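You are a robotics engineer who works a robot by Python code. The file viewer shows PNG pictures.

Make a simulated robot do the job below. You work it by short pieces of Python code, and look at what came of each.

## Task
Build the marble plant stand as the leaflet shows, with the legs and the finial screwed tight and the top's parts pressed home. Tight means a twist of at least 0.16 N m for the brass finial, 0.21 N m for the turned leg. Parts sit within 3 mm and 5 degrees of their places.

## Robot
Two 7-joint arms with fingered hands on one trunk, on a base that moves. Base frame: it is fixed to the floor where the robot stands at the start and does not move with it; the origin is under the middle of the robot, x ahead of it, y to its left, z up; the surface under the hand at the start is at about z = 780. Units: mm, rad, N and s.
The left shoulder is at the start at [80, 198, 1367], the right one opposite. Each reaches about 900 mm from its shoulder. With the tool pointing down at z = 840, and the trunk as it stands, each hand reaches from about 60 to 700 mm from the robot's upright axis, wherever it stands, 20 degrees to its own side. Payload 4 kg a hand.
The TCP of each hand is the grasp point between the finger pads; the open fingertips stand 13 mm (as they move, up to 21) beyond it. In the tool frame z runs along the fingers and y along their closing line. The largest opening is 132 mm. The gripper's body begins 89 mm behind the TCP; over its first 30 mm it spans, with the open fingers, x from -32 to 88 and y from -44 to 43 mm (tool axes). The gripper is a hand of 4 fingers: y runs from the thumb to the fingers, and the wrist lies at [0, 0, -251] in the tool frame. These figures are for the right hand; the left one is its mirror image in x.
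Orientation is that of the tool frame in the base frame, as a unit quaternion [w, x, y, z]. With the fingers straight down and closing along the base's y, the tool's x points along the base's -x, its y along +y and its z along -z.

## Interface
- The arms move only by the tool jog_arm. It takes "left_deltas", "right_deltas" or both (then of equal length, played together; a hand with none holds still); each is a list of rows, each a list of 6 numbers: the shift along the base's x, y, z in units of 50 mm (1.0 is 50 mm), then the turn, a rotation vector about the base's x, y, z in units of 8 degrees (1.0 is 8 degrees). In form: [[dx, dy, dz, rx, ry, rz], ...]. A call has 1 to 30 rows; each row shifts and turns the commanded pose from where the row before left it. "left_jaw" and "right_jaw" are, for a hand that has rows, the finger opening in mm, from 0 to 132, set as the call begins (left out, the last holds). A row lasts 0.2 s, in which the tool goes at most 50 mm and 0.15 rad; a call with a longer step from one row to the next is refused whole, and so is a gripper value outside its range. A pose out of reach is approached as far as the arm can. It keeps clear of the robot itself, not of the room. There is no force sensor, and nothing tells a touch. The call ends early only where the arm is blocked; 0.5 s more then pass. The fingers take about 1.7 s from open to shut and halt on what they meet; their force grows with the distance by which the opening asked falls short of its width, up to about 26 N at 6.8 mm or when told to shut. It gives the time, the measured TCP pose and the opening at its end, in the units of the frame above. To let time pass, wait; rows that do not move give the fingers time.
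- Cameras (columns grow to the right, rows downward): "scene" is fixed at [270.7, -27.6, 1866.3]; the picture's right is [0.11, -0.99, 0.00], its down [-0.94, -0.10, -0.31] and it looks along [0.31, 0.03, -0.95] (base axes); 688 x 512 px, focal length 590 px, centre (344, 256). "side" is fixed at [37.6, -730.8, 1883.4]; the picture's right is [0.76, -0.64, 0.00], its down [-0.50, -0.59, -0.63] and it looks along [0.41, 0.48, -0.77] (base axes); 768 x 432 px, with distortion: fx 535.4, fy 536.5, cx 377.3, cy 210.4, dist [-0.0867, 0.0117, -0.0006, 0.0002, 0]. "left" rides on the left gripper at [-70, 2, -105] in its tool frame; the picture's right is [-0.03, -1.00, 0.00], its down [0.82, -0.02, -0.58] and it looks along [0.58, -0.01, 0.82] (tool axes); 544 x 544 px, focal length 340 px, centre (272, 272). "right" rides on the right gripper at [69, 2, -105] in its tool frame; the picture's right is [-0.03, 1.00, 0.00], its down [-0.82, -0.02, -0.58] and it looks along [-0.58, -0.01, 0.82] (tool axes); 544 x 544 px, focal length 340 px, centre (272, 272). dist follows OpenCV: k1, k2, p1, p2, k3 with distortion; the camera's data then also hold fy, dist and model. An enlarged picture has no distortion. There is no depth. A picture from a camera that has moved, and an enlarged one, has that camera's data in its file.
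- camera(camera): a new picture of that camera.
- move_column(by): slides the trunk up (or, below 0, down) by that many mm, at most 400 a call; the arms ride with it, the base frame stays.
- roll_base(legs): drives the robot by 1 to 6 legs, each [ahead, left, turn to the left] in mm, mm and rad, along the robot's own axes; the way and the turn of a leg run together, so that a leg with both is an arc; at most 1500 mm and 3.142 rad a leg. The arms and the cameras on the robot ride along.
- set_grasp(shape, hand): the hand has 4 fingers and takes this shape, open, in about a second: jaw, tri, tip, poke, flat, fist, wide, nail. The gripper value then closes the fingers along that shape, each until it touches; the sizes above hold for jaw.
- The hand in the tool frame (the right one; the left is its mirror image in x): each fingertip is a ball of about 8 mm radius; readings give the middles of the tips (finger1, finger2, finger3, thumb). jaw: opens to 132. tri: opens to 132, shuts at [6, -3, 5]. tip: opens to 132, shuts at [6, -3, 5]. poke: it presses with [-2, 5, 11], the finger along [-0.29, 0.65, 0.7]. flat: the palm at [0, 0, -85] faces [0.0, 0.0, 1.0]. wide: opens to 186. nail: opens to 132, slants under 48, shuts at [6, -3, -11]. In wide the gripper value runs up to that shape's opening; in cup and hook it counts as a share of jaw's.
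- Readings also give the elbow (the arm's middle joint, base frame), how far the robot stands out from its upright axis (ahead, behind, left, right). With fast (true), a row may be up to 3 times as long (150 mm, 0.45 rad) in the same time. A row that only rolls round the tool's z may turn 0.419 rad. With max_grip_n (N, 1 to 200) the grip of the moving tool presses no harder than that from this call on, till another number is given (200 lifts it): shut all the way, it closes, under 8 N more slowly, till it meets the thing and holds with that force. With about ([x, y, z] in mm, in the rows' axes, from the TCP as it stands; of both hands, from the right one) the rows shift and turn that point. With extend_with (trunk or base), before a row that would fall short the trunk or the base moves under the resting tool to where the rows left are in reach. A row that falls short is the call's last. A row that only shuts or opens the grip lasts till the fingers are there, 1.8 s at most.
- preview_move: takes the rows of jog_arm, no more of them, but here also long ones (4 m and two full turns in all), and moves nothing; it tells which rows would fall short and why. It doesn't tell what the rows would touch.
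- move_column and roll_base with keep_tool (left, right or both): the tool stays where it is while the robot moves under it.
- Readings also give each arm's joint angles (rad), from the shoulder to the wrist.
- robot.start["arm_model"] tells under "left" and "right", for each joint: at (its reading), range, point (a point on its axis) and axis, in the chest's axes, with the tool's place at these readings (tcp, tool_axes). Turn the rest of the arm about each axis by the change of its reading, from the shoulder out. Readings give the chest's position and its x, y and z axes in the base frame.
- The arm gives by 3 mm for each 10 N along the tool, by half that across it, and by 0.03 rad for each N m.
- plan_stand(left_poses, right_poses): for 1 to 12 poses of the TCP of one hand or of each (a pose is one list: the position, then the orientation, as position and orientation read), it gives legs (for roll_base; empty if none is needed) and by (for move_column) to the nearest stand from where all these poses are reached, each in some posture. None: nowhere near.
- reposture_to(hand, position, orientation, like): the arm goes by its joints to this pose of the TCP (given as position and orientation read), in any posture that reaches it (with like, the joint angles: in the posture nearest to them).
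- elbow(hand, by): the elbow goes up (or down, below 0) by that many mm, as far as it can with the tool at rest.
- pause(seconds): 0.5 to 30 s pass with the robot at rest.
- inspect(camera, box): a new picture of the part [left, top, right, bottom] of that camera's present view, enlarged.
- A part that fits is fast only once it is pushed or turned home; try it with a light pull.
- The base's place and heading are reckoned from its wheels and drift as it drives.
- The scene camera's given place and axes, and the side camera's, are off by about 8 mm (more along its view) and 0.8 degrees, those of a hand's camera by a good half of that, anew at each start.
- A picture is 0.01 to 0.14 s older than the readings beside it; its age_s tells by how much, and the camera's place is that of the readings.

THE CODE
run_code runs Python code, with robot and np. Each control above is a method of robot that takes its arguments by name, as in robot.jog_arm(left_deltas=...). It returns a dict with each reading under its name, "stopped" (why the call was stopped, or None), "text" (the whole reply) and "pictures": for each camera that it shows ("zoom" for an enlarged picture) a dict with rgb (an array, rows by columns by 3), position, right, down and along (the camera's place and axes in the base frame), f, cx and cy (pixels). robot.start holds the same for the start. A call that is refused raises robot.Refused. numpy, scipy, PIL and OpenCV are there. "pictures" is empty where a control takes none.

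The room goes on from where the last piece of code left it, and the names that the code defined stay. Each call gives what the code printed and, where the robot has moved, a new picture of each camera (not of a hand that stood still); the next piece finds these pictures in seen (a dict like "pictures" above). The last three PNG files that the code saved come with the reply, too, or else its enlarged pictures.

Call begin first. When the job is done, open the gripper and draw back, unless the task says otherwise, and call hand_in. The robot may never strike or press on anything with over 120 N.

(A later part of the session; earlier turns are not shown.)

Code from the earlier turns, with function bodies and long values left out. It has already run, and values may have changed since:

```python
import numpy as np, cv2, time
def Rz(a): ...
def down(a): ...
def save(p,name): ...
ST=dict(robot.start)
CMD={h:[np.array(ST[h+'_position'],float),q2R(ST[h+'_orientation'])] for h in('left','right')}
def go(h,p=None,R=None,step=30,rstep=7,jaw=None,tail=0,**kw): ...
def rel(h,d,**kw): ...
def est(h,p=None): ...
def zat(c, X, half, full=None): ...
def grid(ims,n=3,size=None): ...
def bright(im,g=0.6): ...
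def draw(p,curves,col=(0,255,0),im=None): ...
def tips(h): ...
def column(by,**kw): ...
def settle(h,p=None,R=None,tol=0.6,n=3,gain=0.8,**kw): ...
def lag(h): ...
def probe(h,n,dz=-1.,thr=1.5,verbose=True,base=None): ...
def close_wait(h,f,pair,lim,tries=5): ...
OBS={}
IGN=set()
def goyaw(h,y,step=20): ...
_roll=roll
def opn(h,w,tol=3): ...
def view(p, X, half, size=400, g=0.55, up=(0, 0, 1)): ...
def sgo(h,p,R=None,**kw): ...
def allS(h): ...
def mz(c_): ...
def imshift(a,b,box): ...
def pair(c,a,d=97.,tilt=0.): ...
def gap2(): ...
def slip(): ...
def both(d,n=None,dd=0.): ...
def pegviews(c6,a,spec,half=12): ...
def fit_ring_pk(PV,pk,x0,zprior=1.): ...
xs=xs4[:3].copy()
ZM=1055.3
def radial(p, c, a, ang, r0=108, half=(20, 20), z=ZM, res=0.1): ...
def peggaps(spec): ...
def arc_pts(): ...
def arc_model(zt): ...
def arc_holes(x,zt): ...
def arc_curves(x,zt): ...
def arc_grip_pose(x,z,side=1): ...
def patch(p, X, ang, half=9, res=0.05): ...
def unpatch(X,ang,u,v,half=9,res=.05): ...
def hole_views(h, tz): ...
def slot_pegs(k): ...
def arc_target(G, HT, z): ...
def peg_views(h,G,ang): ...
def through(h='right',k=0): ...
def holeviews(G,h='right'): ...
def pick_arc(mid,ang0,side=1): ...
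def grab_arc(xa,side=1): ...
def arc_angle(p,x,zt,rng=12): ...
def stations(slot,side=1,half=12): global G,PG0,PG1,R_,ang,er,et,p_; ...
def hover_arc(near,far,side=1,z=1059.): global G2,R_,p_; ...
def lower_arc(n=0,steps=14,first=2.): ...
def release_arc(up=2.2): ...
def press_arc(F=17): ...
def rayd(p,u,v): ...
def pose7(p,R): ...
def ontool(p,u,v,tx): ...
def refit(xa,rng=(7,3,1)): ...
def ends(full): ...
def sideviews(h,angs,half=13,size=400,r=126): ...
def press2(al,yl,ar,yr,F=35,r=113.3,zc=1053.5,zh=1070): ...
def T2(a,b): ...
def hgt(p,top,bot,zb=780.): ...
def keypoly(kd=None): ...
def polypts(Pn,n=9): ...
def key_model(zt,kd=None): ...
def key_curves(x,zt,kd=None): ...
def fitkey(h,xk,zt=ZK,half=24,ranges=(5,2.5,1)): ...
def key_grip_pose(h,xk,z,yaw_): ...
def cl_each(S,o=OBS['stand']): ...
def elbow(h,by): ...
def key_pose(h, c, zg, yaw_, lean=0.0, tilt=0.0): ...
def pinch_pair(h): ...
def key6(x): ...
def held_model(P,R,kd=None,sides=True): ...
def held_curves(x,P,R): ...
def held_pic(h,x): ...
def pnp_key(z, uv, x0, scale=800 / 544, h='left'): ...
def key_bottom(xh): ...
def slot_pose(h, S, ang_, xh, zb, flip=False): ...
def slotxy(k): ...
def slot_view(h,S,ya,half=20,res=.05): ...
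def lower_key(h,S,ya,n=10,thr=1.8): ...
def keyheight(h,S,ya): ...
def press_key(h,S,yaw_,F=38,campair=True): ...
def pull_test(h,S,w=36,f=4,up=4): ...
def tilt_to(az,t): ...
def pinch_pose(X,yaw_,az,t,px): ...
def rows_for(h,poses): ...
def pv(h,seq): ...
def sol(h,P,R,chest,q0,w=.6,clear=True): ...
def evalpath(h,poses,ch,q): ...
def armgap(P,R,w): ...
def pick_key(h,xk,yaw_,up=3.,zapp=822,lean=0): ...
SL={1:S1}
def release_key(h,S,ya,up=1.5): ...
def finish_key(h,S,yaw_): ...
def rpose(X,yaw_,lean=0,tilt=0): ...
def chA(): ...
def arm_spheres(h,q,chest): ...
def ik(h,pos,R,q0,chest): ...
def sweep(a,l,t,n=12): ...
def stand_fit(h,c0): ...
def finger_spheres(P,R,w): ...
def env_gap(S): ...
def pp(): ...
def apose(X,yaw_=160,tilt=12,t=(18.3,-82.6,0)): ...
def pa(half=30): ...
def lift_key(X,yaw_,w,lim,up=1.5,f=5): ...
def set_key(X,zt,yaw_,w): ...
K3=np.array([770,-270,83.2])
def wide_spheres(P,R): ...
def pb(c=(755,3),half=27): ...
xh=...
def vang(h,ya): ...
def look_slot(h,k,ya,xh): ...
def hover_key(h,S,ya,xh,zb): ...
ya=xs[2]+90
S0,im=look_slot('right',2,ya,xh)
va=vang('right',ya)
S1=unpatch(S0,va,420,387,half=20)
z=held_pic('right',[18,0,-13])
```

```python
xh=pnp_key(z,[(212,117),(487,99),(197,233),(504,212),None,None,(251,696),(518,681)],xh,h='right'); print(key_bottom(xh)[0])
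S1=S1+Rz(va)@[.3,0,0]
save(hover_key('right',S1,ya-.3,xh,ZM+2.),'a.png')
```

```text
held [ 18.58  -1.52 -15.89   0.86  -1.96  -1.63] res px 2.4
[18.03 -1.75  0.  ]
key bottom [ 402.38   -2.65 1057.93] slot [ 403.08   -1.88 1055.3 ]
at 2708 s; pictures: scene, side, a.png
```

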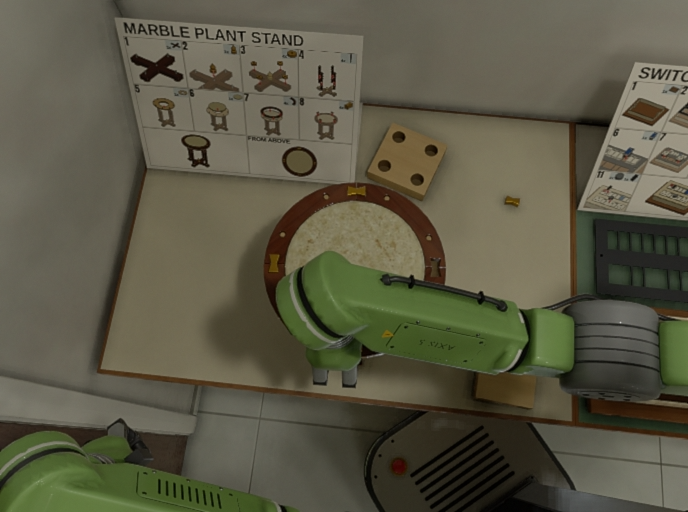

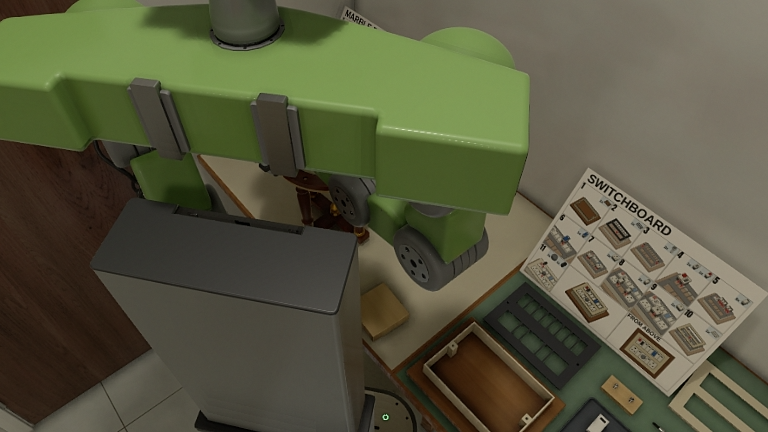

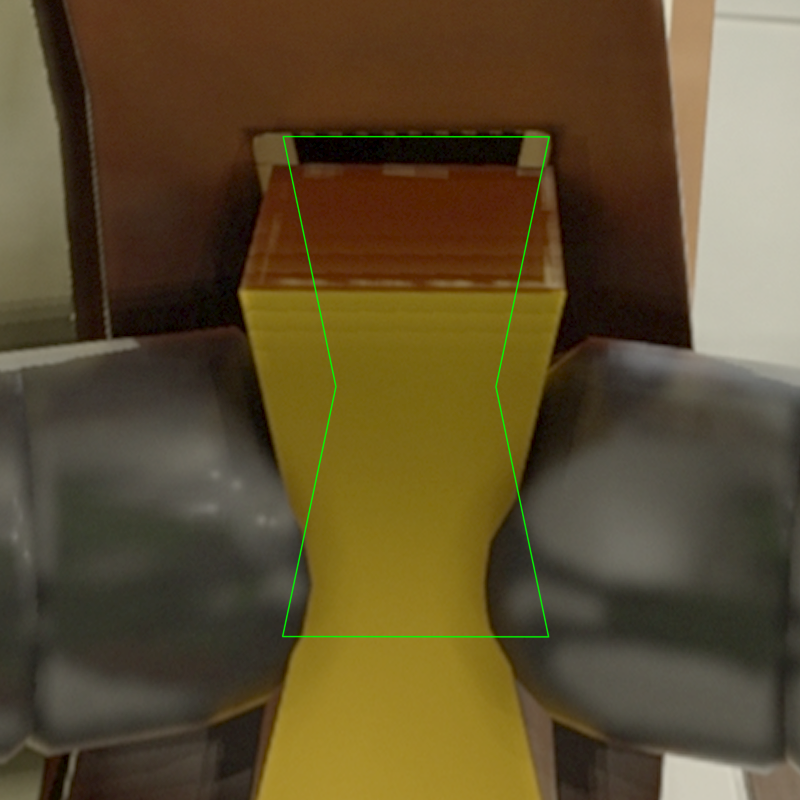

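```python
rel('right',Rz(va)@[-.3,.8,0]); save(lower_key('right',S1,va),'a.png')
```

```text
[[ 1.  -0.8 -0.7 -1.4 -1.3]
 [-0.  -0.8  0.3  0.6  1.7]] [-1.37  0.44  1.75  0.16 -0.04 -0.1 ]
at 2710 s; pictures: scene, right, side, a.png
```

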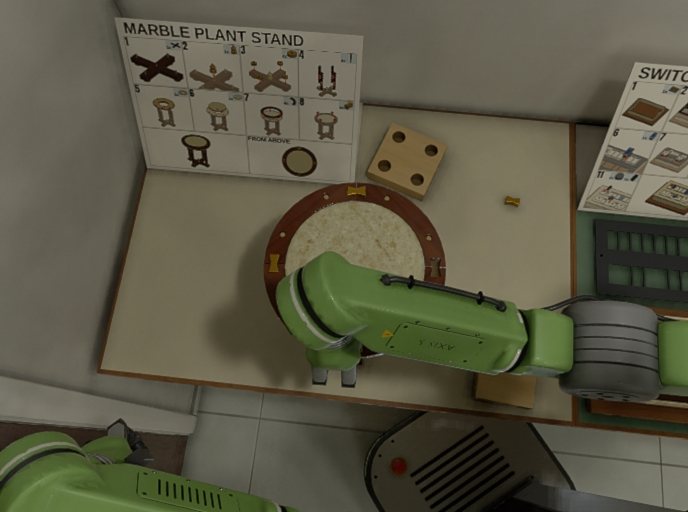

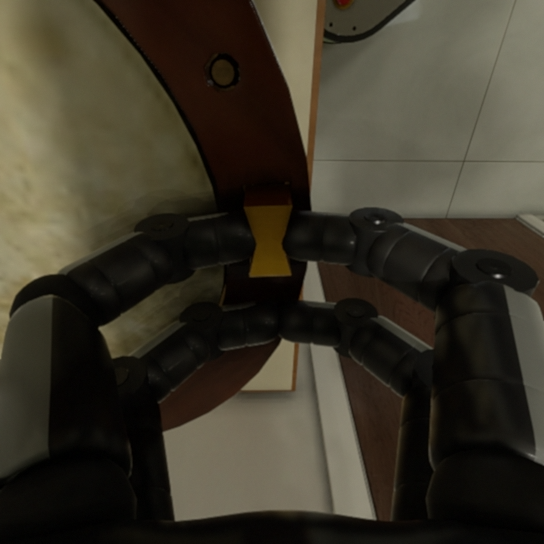

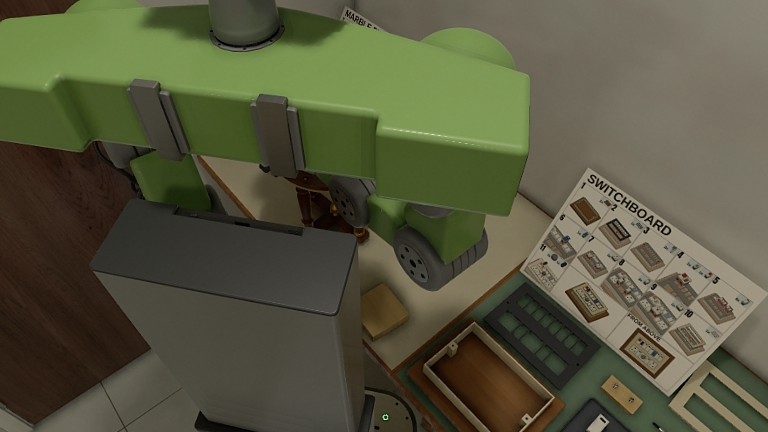

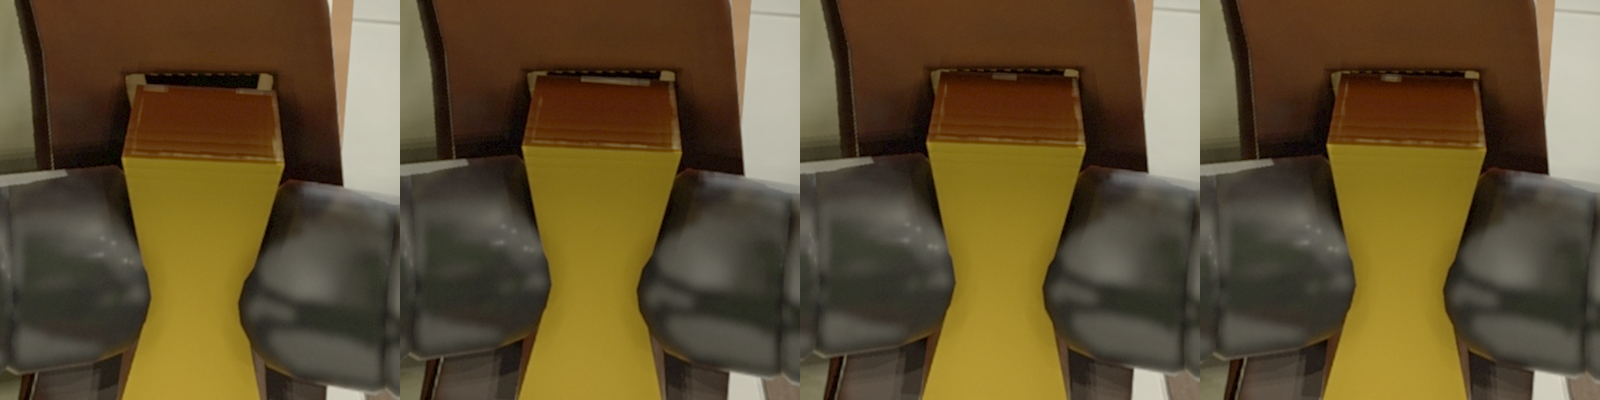

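```python
rel('right',Rz(va)@[0,.35,0]+[0,0,-.5]); print(lag('right')); save(release_key('right',S1,va,up=1.2),'a.png')
```

```text
[-1.65  0.28  1.77  0.16 -0.01 -0.06]
[-1.42  0.23  0.94  0.15 -0.02 -0.06]
open 33.5 [ 23.   23.  -26.8 -22.7] 0
at 2713 s; pictures: scene, right, side, a.png
```

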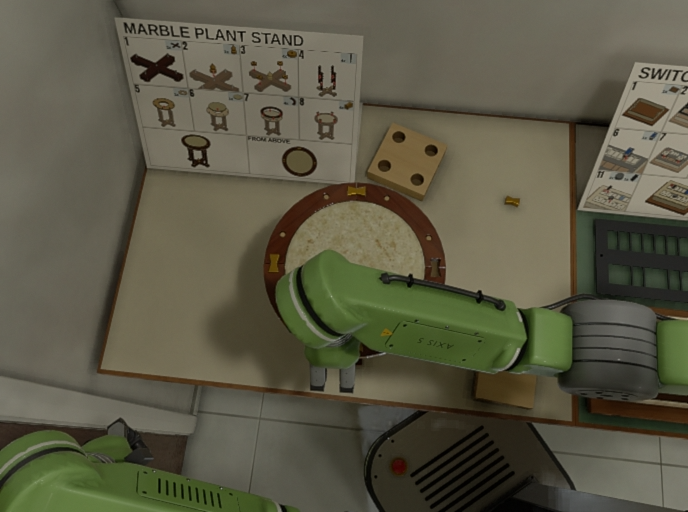

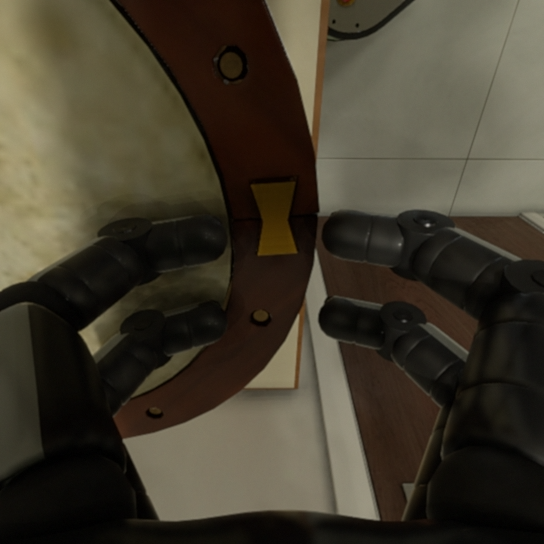

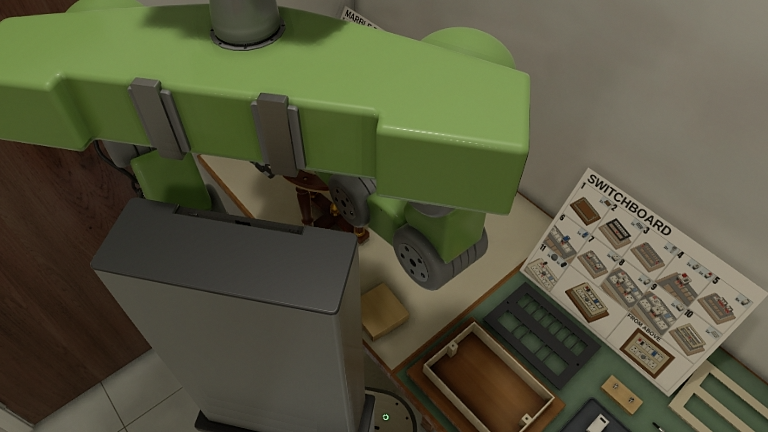

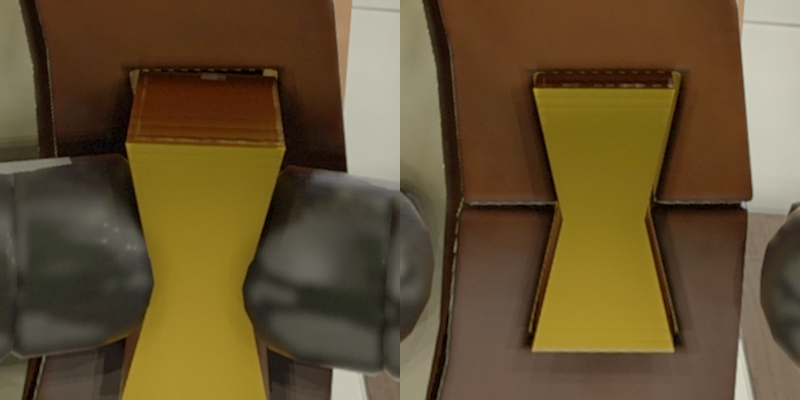

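```python
save(finish_key('right',S1,xs[2]),'a.png')
```

```text
z [1062.3 1059.  1057.9 1056.1 1054.9 1054.5 1054.2 1054.3 1054.3 1054.2 1054.5 1053.6 1053.1 1052.8] 
lag [ 1.8 -0.   0.4  0.1  0.4  1.5  2.7  4.3  5.8  7.2  9.   9.6 10.6 11.8] end [-0.11  1.35 11.76  0.61  0.61 -0.05] tips [  3.5 -13.3   4.8 -11.3  -4.9 -11.2  -6.4 -12.8]
open 29.6 [ 22.9  23.  -23.3 -23.1] 0
open 34.1 [ 26.   26.3 -26.2 -26.6] 0
probe cmd z 1051.5 [0.9 0.6 1.4 1.  1.3 2.4]
contact 1053.9245811418434
gap 12.3 0.0 [3.6, 6.3, -6.1, -8.7]
gap 12.3 0.0 [3.6, 6.3, -6.1, -8.7]
[-0.61  1.17  0.51 -0.05  0.03 -0.14] [ 18.    3.6 -10.6  18.   -8.7 -10.3]
[-0.63  0.06  0.55 -0.04  0.09 -0.2 ] [ 18.    3.6 -10.6  18.   -8.7 -10.3]
open 40.7 [ 29.   28.6 -29.3 -28.9] 0
z [1060.6 1059.2 1057.  1055.4 1055.2 1055.1 1055.  1054.5 1054.5 1053.8 1053.3 1052.8 1053. ] 
lag [ 0.1  0.2 -0.5 -0.6  0.7  2.1  3.5  4.5  6.   6.8  7.8  8.8 10.5] end [-0.29 -0.45 10.49  0.42  0.29 -0.03] tips [  3.2 -13.1   5.6 -10.7  -5.4 -11.6  -5.5 -12.6]
open 29.5 [ 23.3  23.2 -22.9 -22.5] 0
at 2762 s; pictures: scene, right, side, a.png
```

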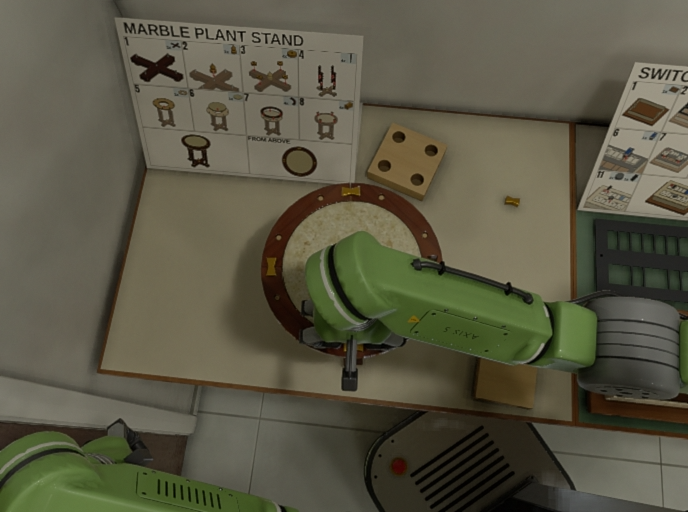

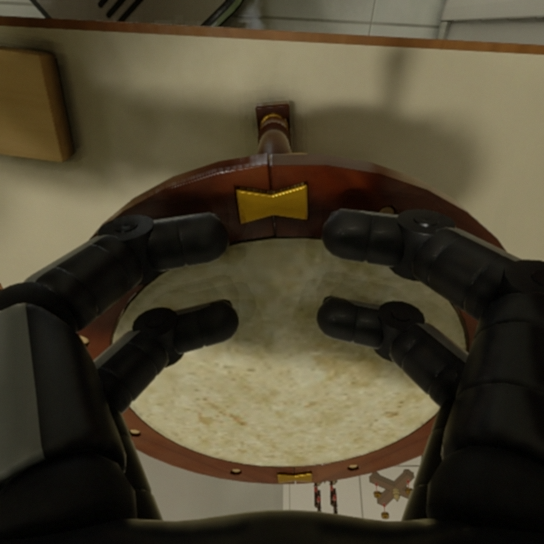

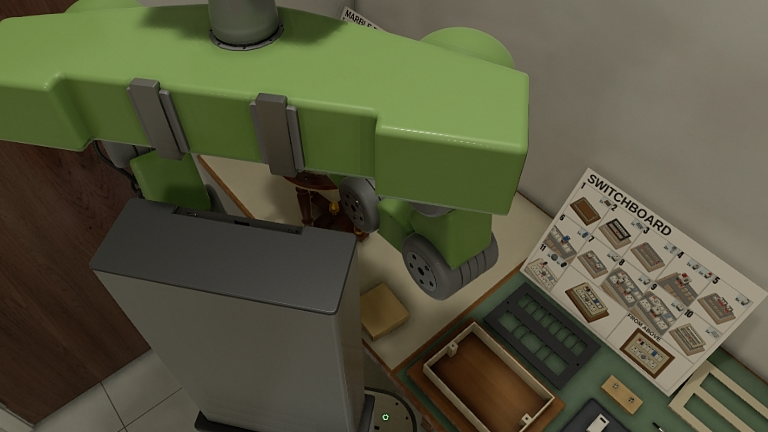

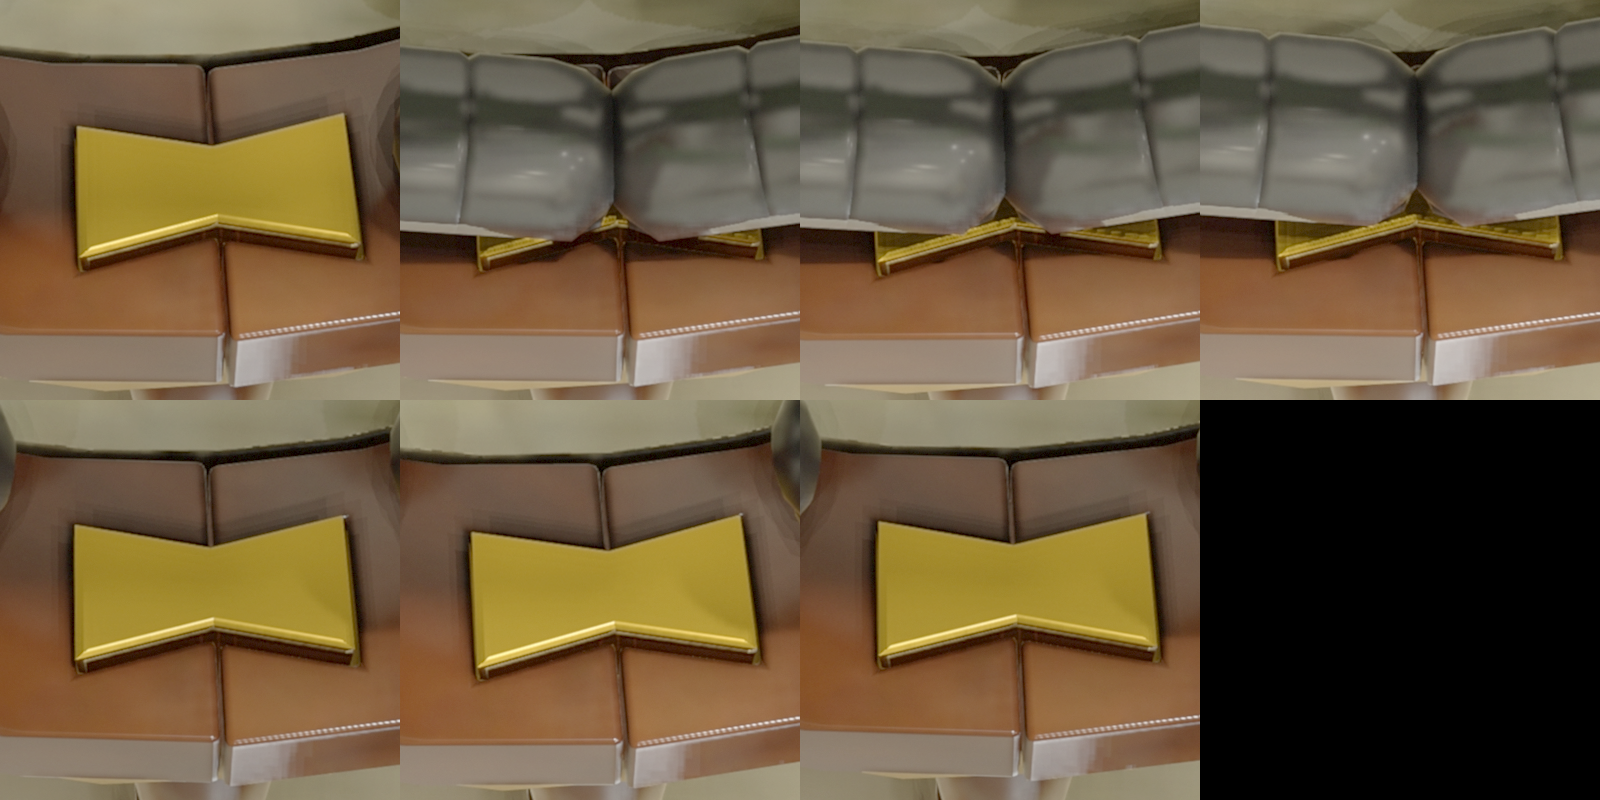

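```python
def pull_test(h,S,w=36,f=4,up=4,dz=-.9):
    opn(h,w); xy=CMD[h][0][:2].copy(); IGN.update(OBS)
    try:
        settle(h,np.r_[xy,1057.5],None,step=5,n=1); b=lag(h)[2]; L=probe(h,8,dz=-1,thr=1.3,base=b); zc=CMD[h][0][2]+L[-1]; print('contact',zc)
        go(h,np.r_[xy,zc+dz],None,step=2); ims=[view(zat(h,S,26),S,19,size=400)['rgb']]
        close_wait(h,f,(0,3),60,tries=2); ims.append(view(zat(h,S,26),S,19,size=400)['rgb'])
        for i in range(2):
            rel(h,[0,0,up/2]); print(lag(h),tips(h)[[0,3]].ravel()); ims.append(view(zat(h,S,26),S,19,size=400)['rgb'])
    finally: IGN.clear()
    return grid(ims,4)
im=pull_test('right',S1); save(im,'a.png')
```

```text
open 33.5 [ 26.3  26.2 -26.2 -25.4] 0
probe cmd z 1051.5 [0.6 1.3 0.4 1.4 1.2 1.9]
contact 1053.4490876474777
gap 36.6 10.4 [17.6, 6.3, -7.3, -19.0]
gap 36.6 10.1 [17.6, 5.8, -5.9, -19.0]
[-1.32 -0.88  0.03  0.09  0.48  0.05] [ 17.6  17.4  -9.5  19.6 -19.3  -9.3]
[-1.62 -0.45 -1.06  0.11  0.37 -0.05] [ 17.7  15.7  -9.5  18.7 -18.4  -9.5]
at 2772 s; pictures: scene, right, side, a.png
```

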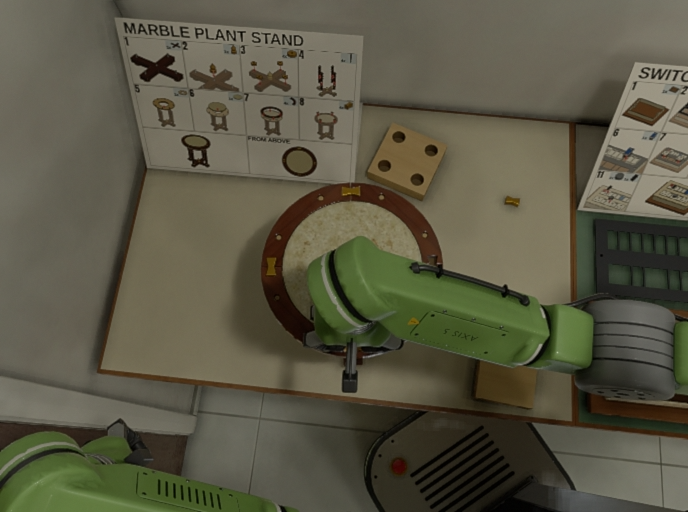

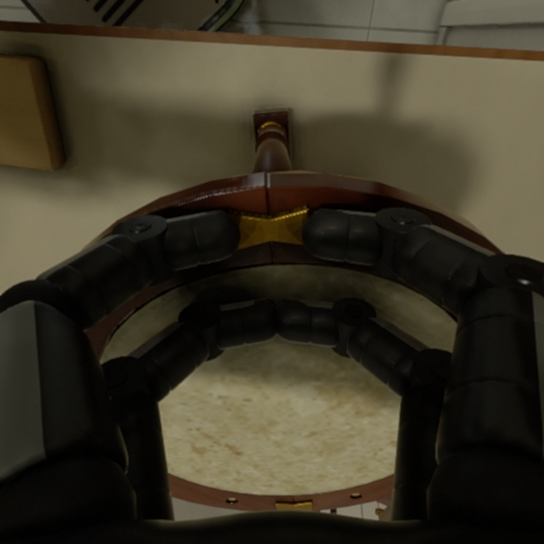

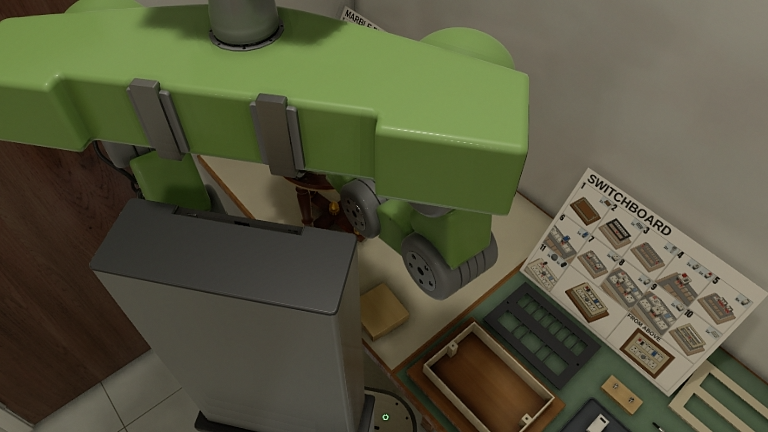

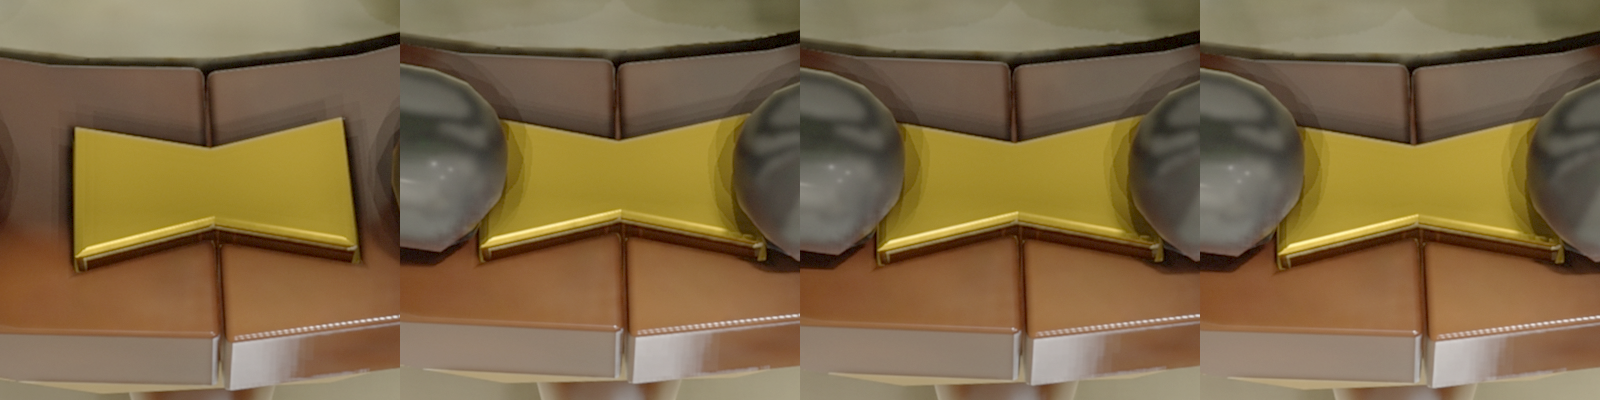

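```python
IGN.update(OBS); rel('right',[0,0,-1.5]); opn('right',44); rel('right',[0,0,27],step=6); goyaw('right',60)
sgo('right',[560,-30,1081],down(83),step=25); sgo('right',[720,-230,1078],None,step=25); IGN.clear()
xs[:]=xs+[-.4,3.4,2.0]
dz=1240-ST['chest position'][2]; S=np.vstack([allS('left'),allS('right')]); cm_=min(cl_each(S+[0,0,dz*f_,0]).min() for f_ in (.25,.5,.75,1)); print(cm_)
if cm_>35: column(dz)
z,i2=pick_key('right',K3.astype(float),83.2)
save(grid([bright(z['rgb']),i2],2,size=800),'a.png')
```

```text
open 46.4 [ 29.9  30.5 -30.  -32.5] 0
120.37576699100612
chest [218.6, -333.4, 1244.1] []
open 26.4 [ 21.2  21.5 -20.2 -20.8] 0
fit [ 772.01 -267.4    82.81] n [54] of 54 med 0.11 inl 0.79
fit [ 771.6  -268.38   82.93] n [51] of 54 med 0.09 inl 0.87
probe cmd z 774.0 [-0.7  0.5 -0.1  0.   0.8  0.6  1.4  2.7]
tip z at contact 787.7279053109713
gap 21.3 2.8 [9.2, 5.8, -6.1, -12.1]
gap 21.3 2.8 [9.2, 5.8, -6.1, -12.1]
[ 17.8   9.2 -11.2  18.7 -12.1 -11.2]
at 2804 s; pictures: scene, right, left, side, a.png
```

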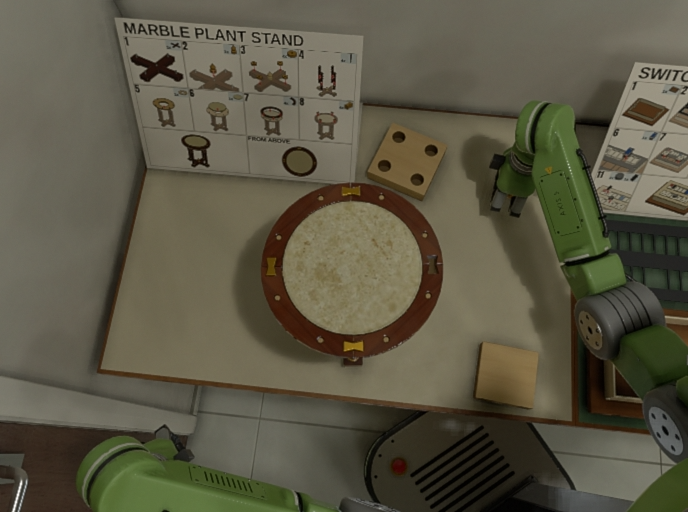

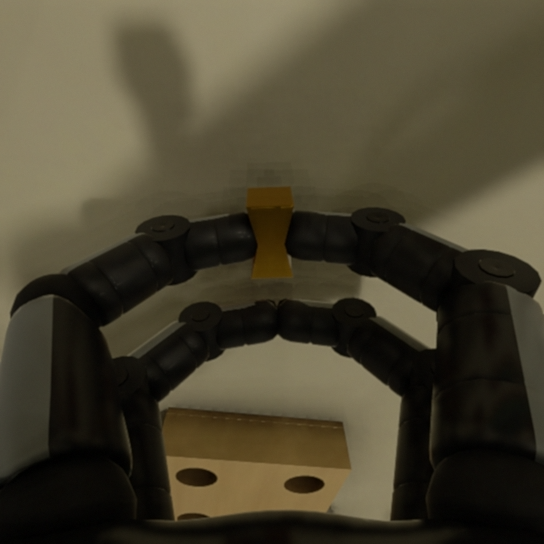

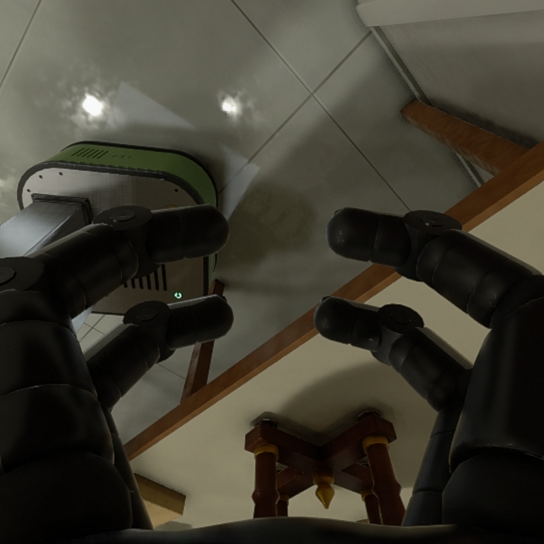

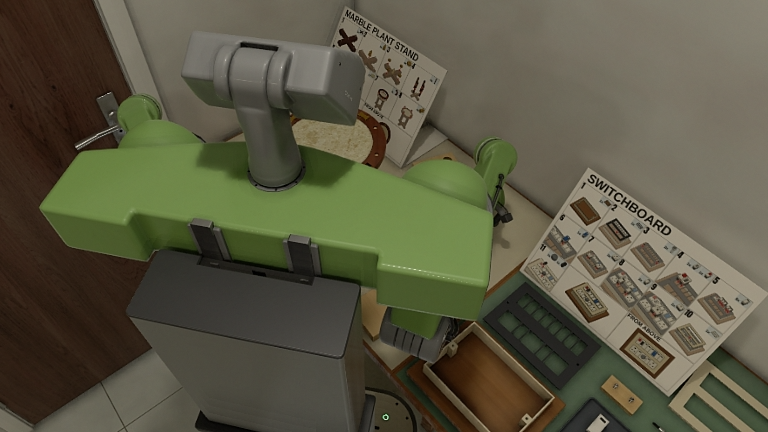

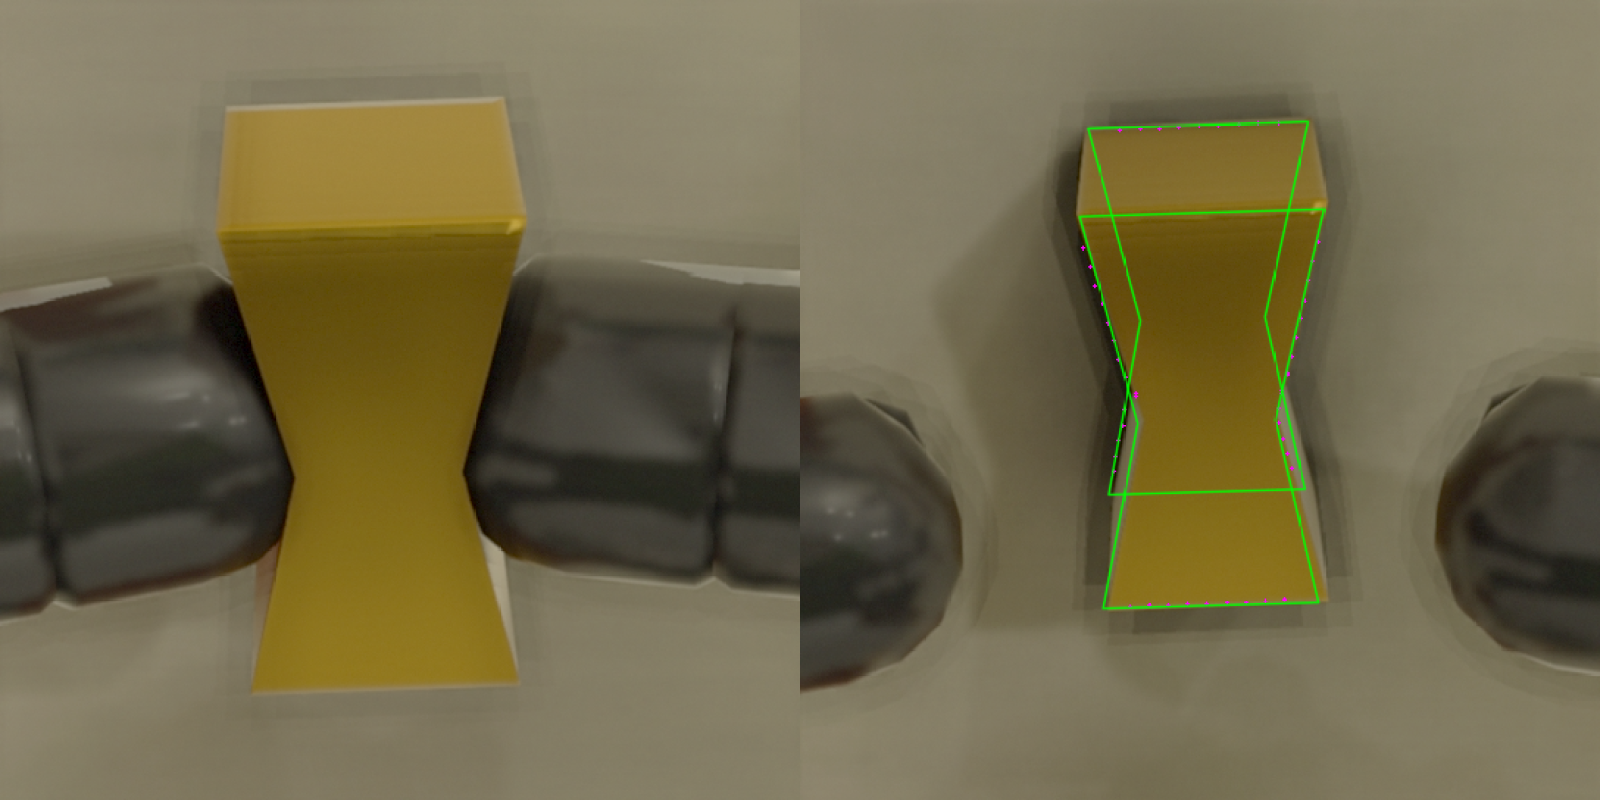

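```python
xh=pnp_key(z,[(226,107),(504,96),(218,232),(527,219),(295,479),(463,472),(251,694),(519,685)],np.array([18,-1.3,-14.,0,0,0]),h='right'); print(key_bottom(xh)[0])
sgo('right',[740,-200,885],down(130),step=15); column(1433-ST['chest position'][2])
if sweep(-60,0,0): _roll(-60,0,0)
ya=xs[2]+180; S0,im=look_slot('right',3,ya,xh); z=held_pic('right',[18,0,-13])
save(grid([im,draw(z,held_curves(xh,z['P'],z['R']))],2,size=800),'a.png')
```

```text
held [ 18.84  -1.01 -16.59   1.51  -0.42   0.48] res px 2.3
[18.72 -1.42 -0.69]
chest [217.7, -332.7, 1427.7] []
end [ 170. -374.    0.] stand 149.0 ymax 304.0 xmax 809.0
base [171.5, -370.9, 0.698] []
at 2818 s; pictures: scene, right, left, side, a.png
```

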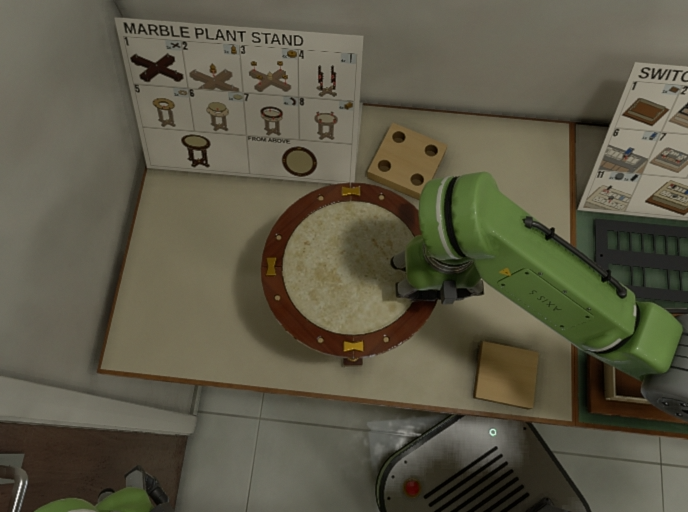

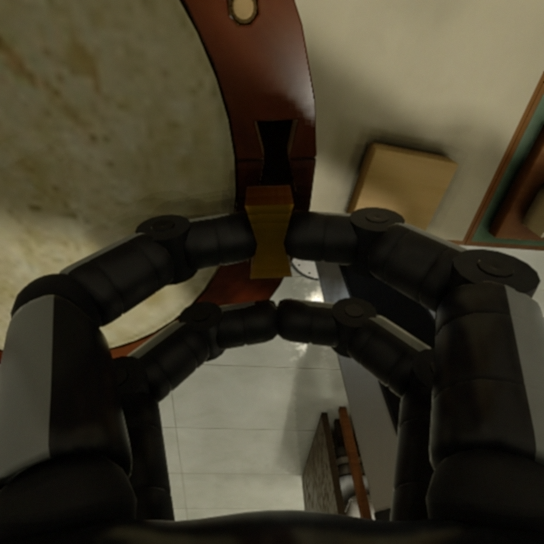

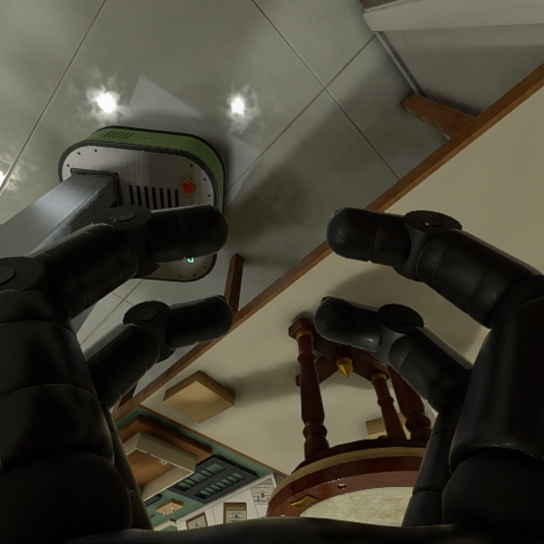

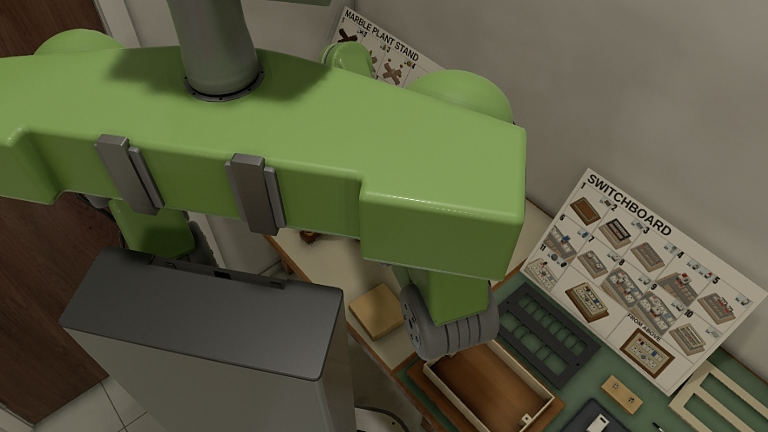

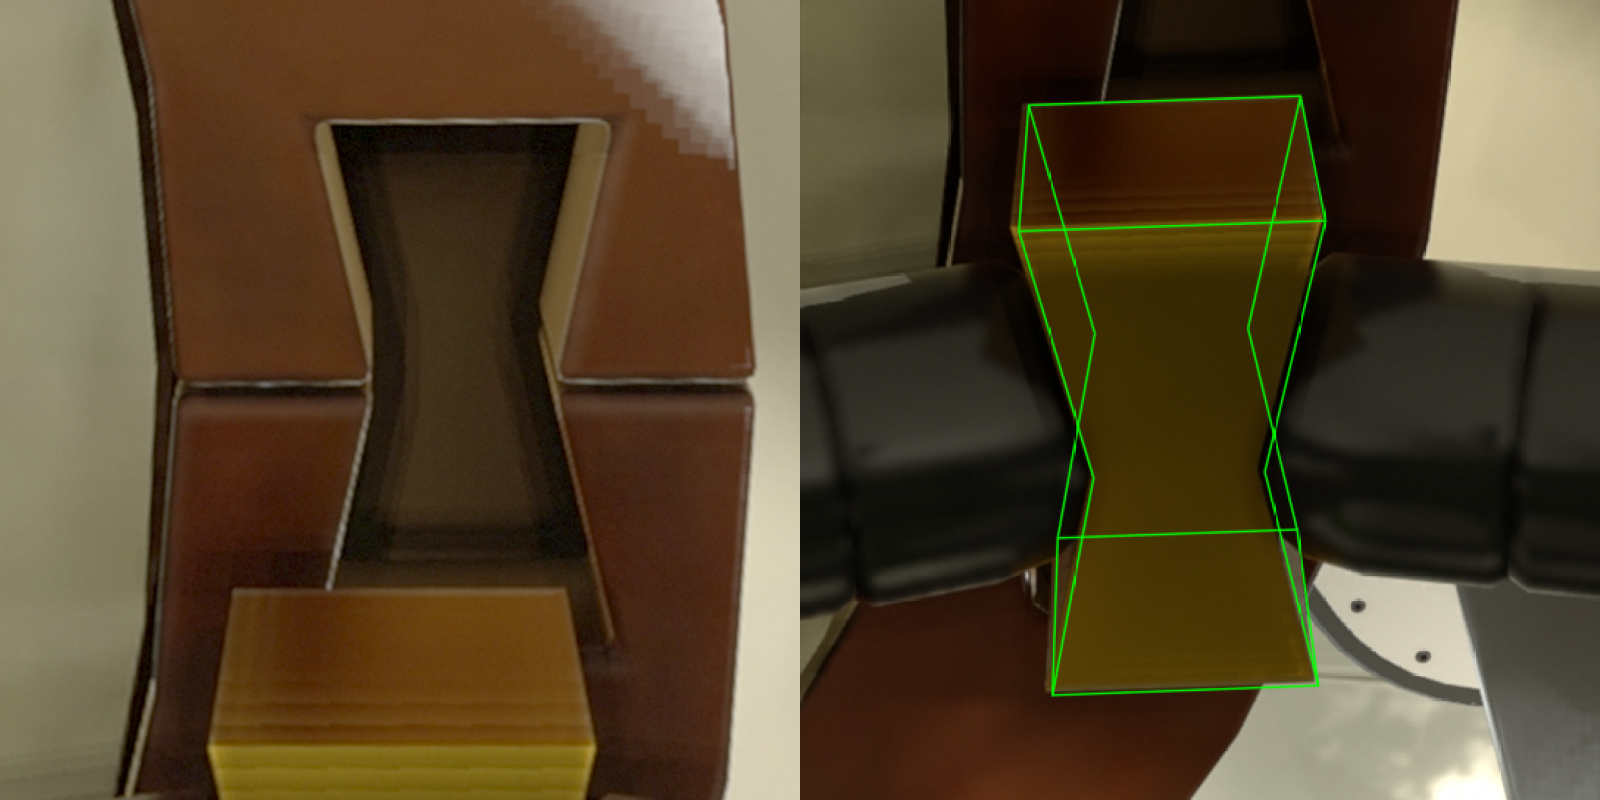

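```python
va=vang('right',ya); S1=unpatch(S0,va,465,386,half=20); SL[3]=S1; xh[1]-=.2
save(hover_key('right',S1,ya+.3,xh,ZM+2.),'a.png')
```

```text
key bottom [ 533.28  -99.88 1057.25] slot [ 533.57 -100.4  1055.3 ]
at 2821 s; pictures: scene, right, side, a.png
```

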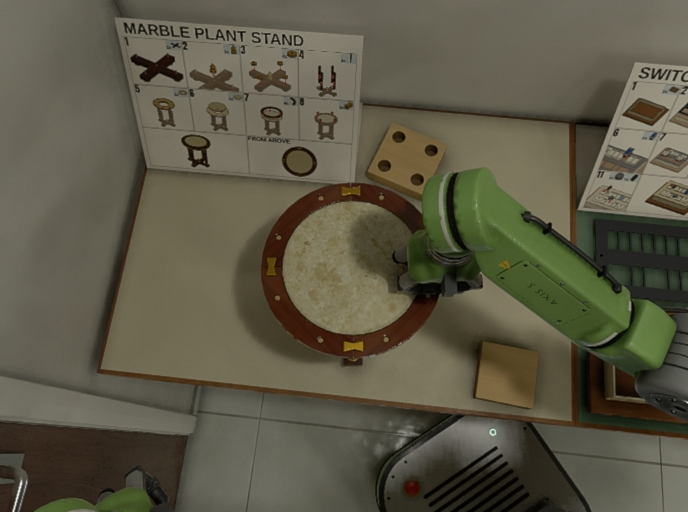

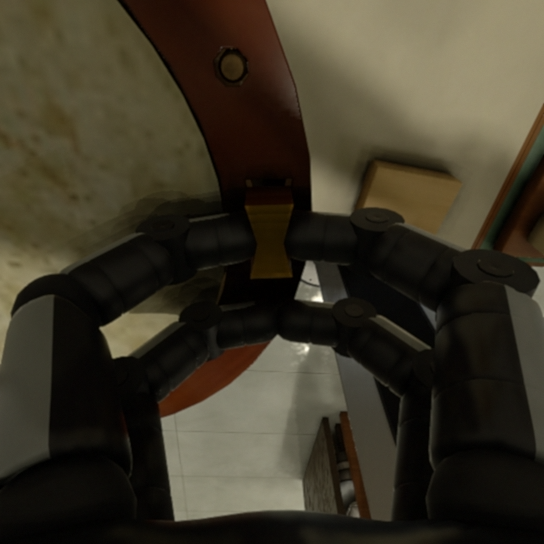

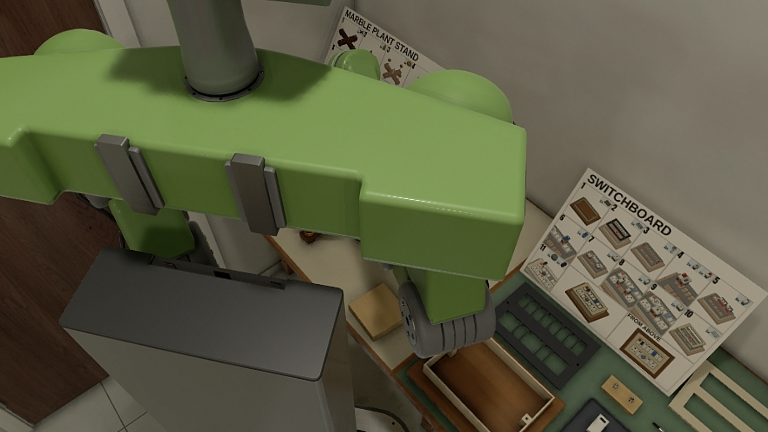

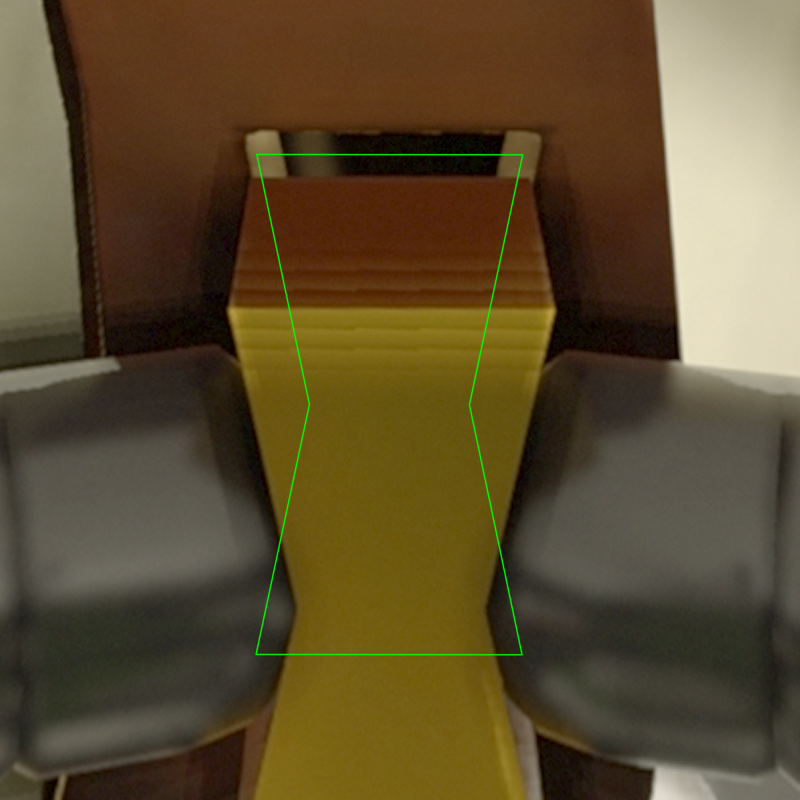

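```python
rel('right',Rz(va)@[.25,-.2,0]); save(lower_key('right',S1,va),'a.png')
```

```text
[[ 1.4  1.3 -0.3 -0.2 -0.9 -0.8]
 [ 0.4  1.3  0.7  1.8  2.1  3.2]] [ 0.87 -0.21  3.18  0.26 -0.11 -0.09]
at 2825 s; pictures: scene, right, side, a.png
```

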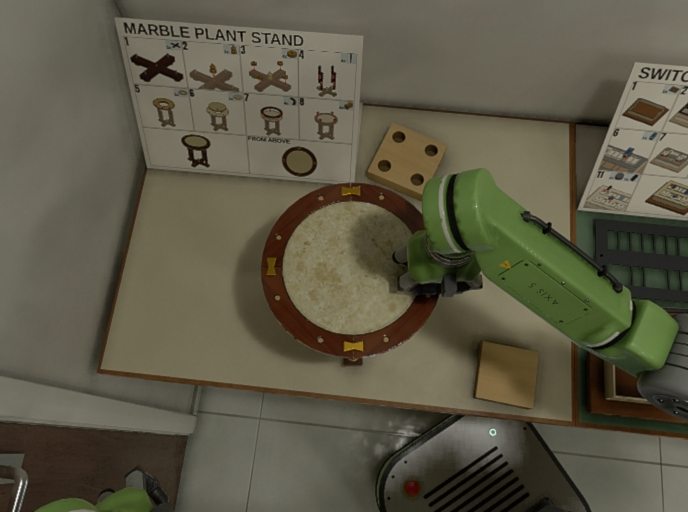

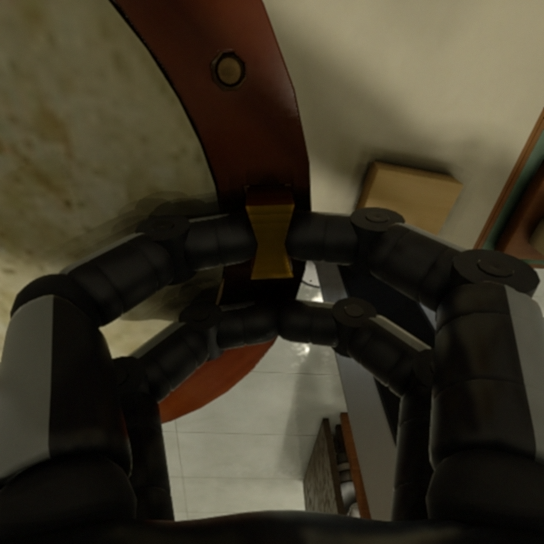

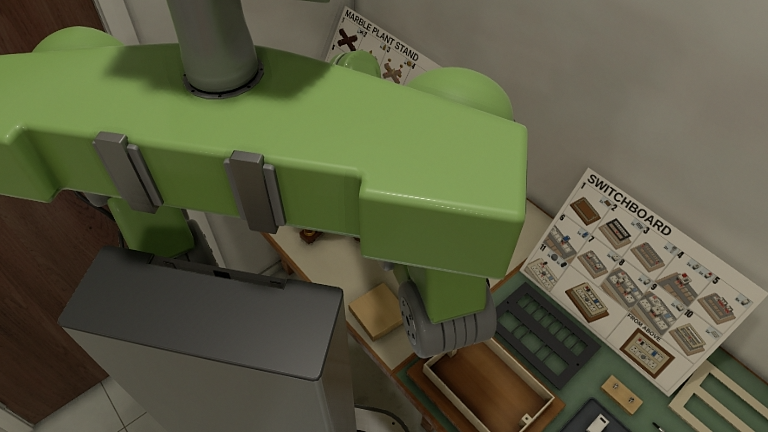

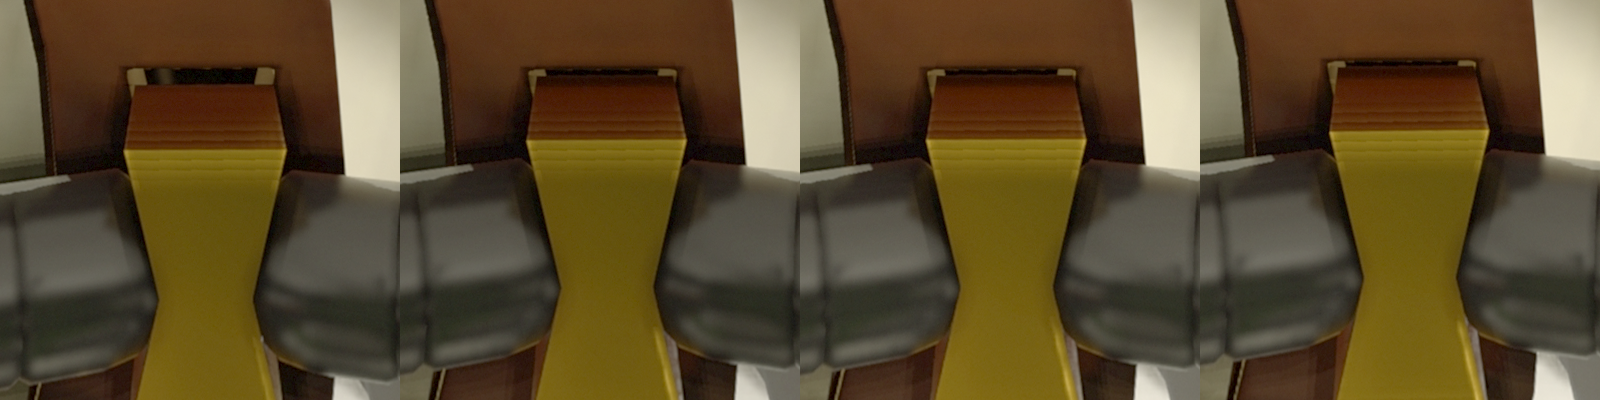

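```python
rel('right',Rz(va)@[0,.4,0]+[0,0,.8]); save(release_key('right',S1,va,up=1.2),'a.png')
```

```text
[ 0.71 -0.21  1.28  0.19 -0.06 -0.13]
open 31.3 [ 23.1  23.4 -22.9 -24. ] 0
at 2828 s; pictures: scene, right, side, a.png
```

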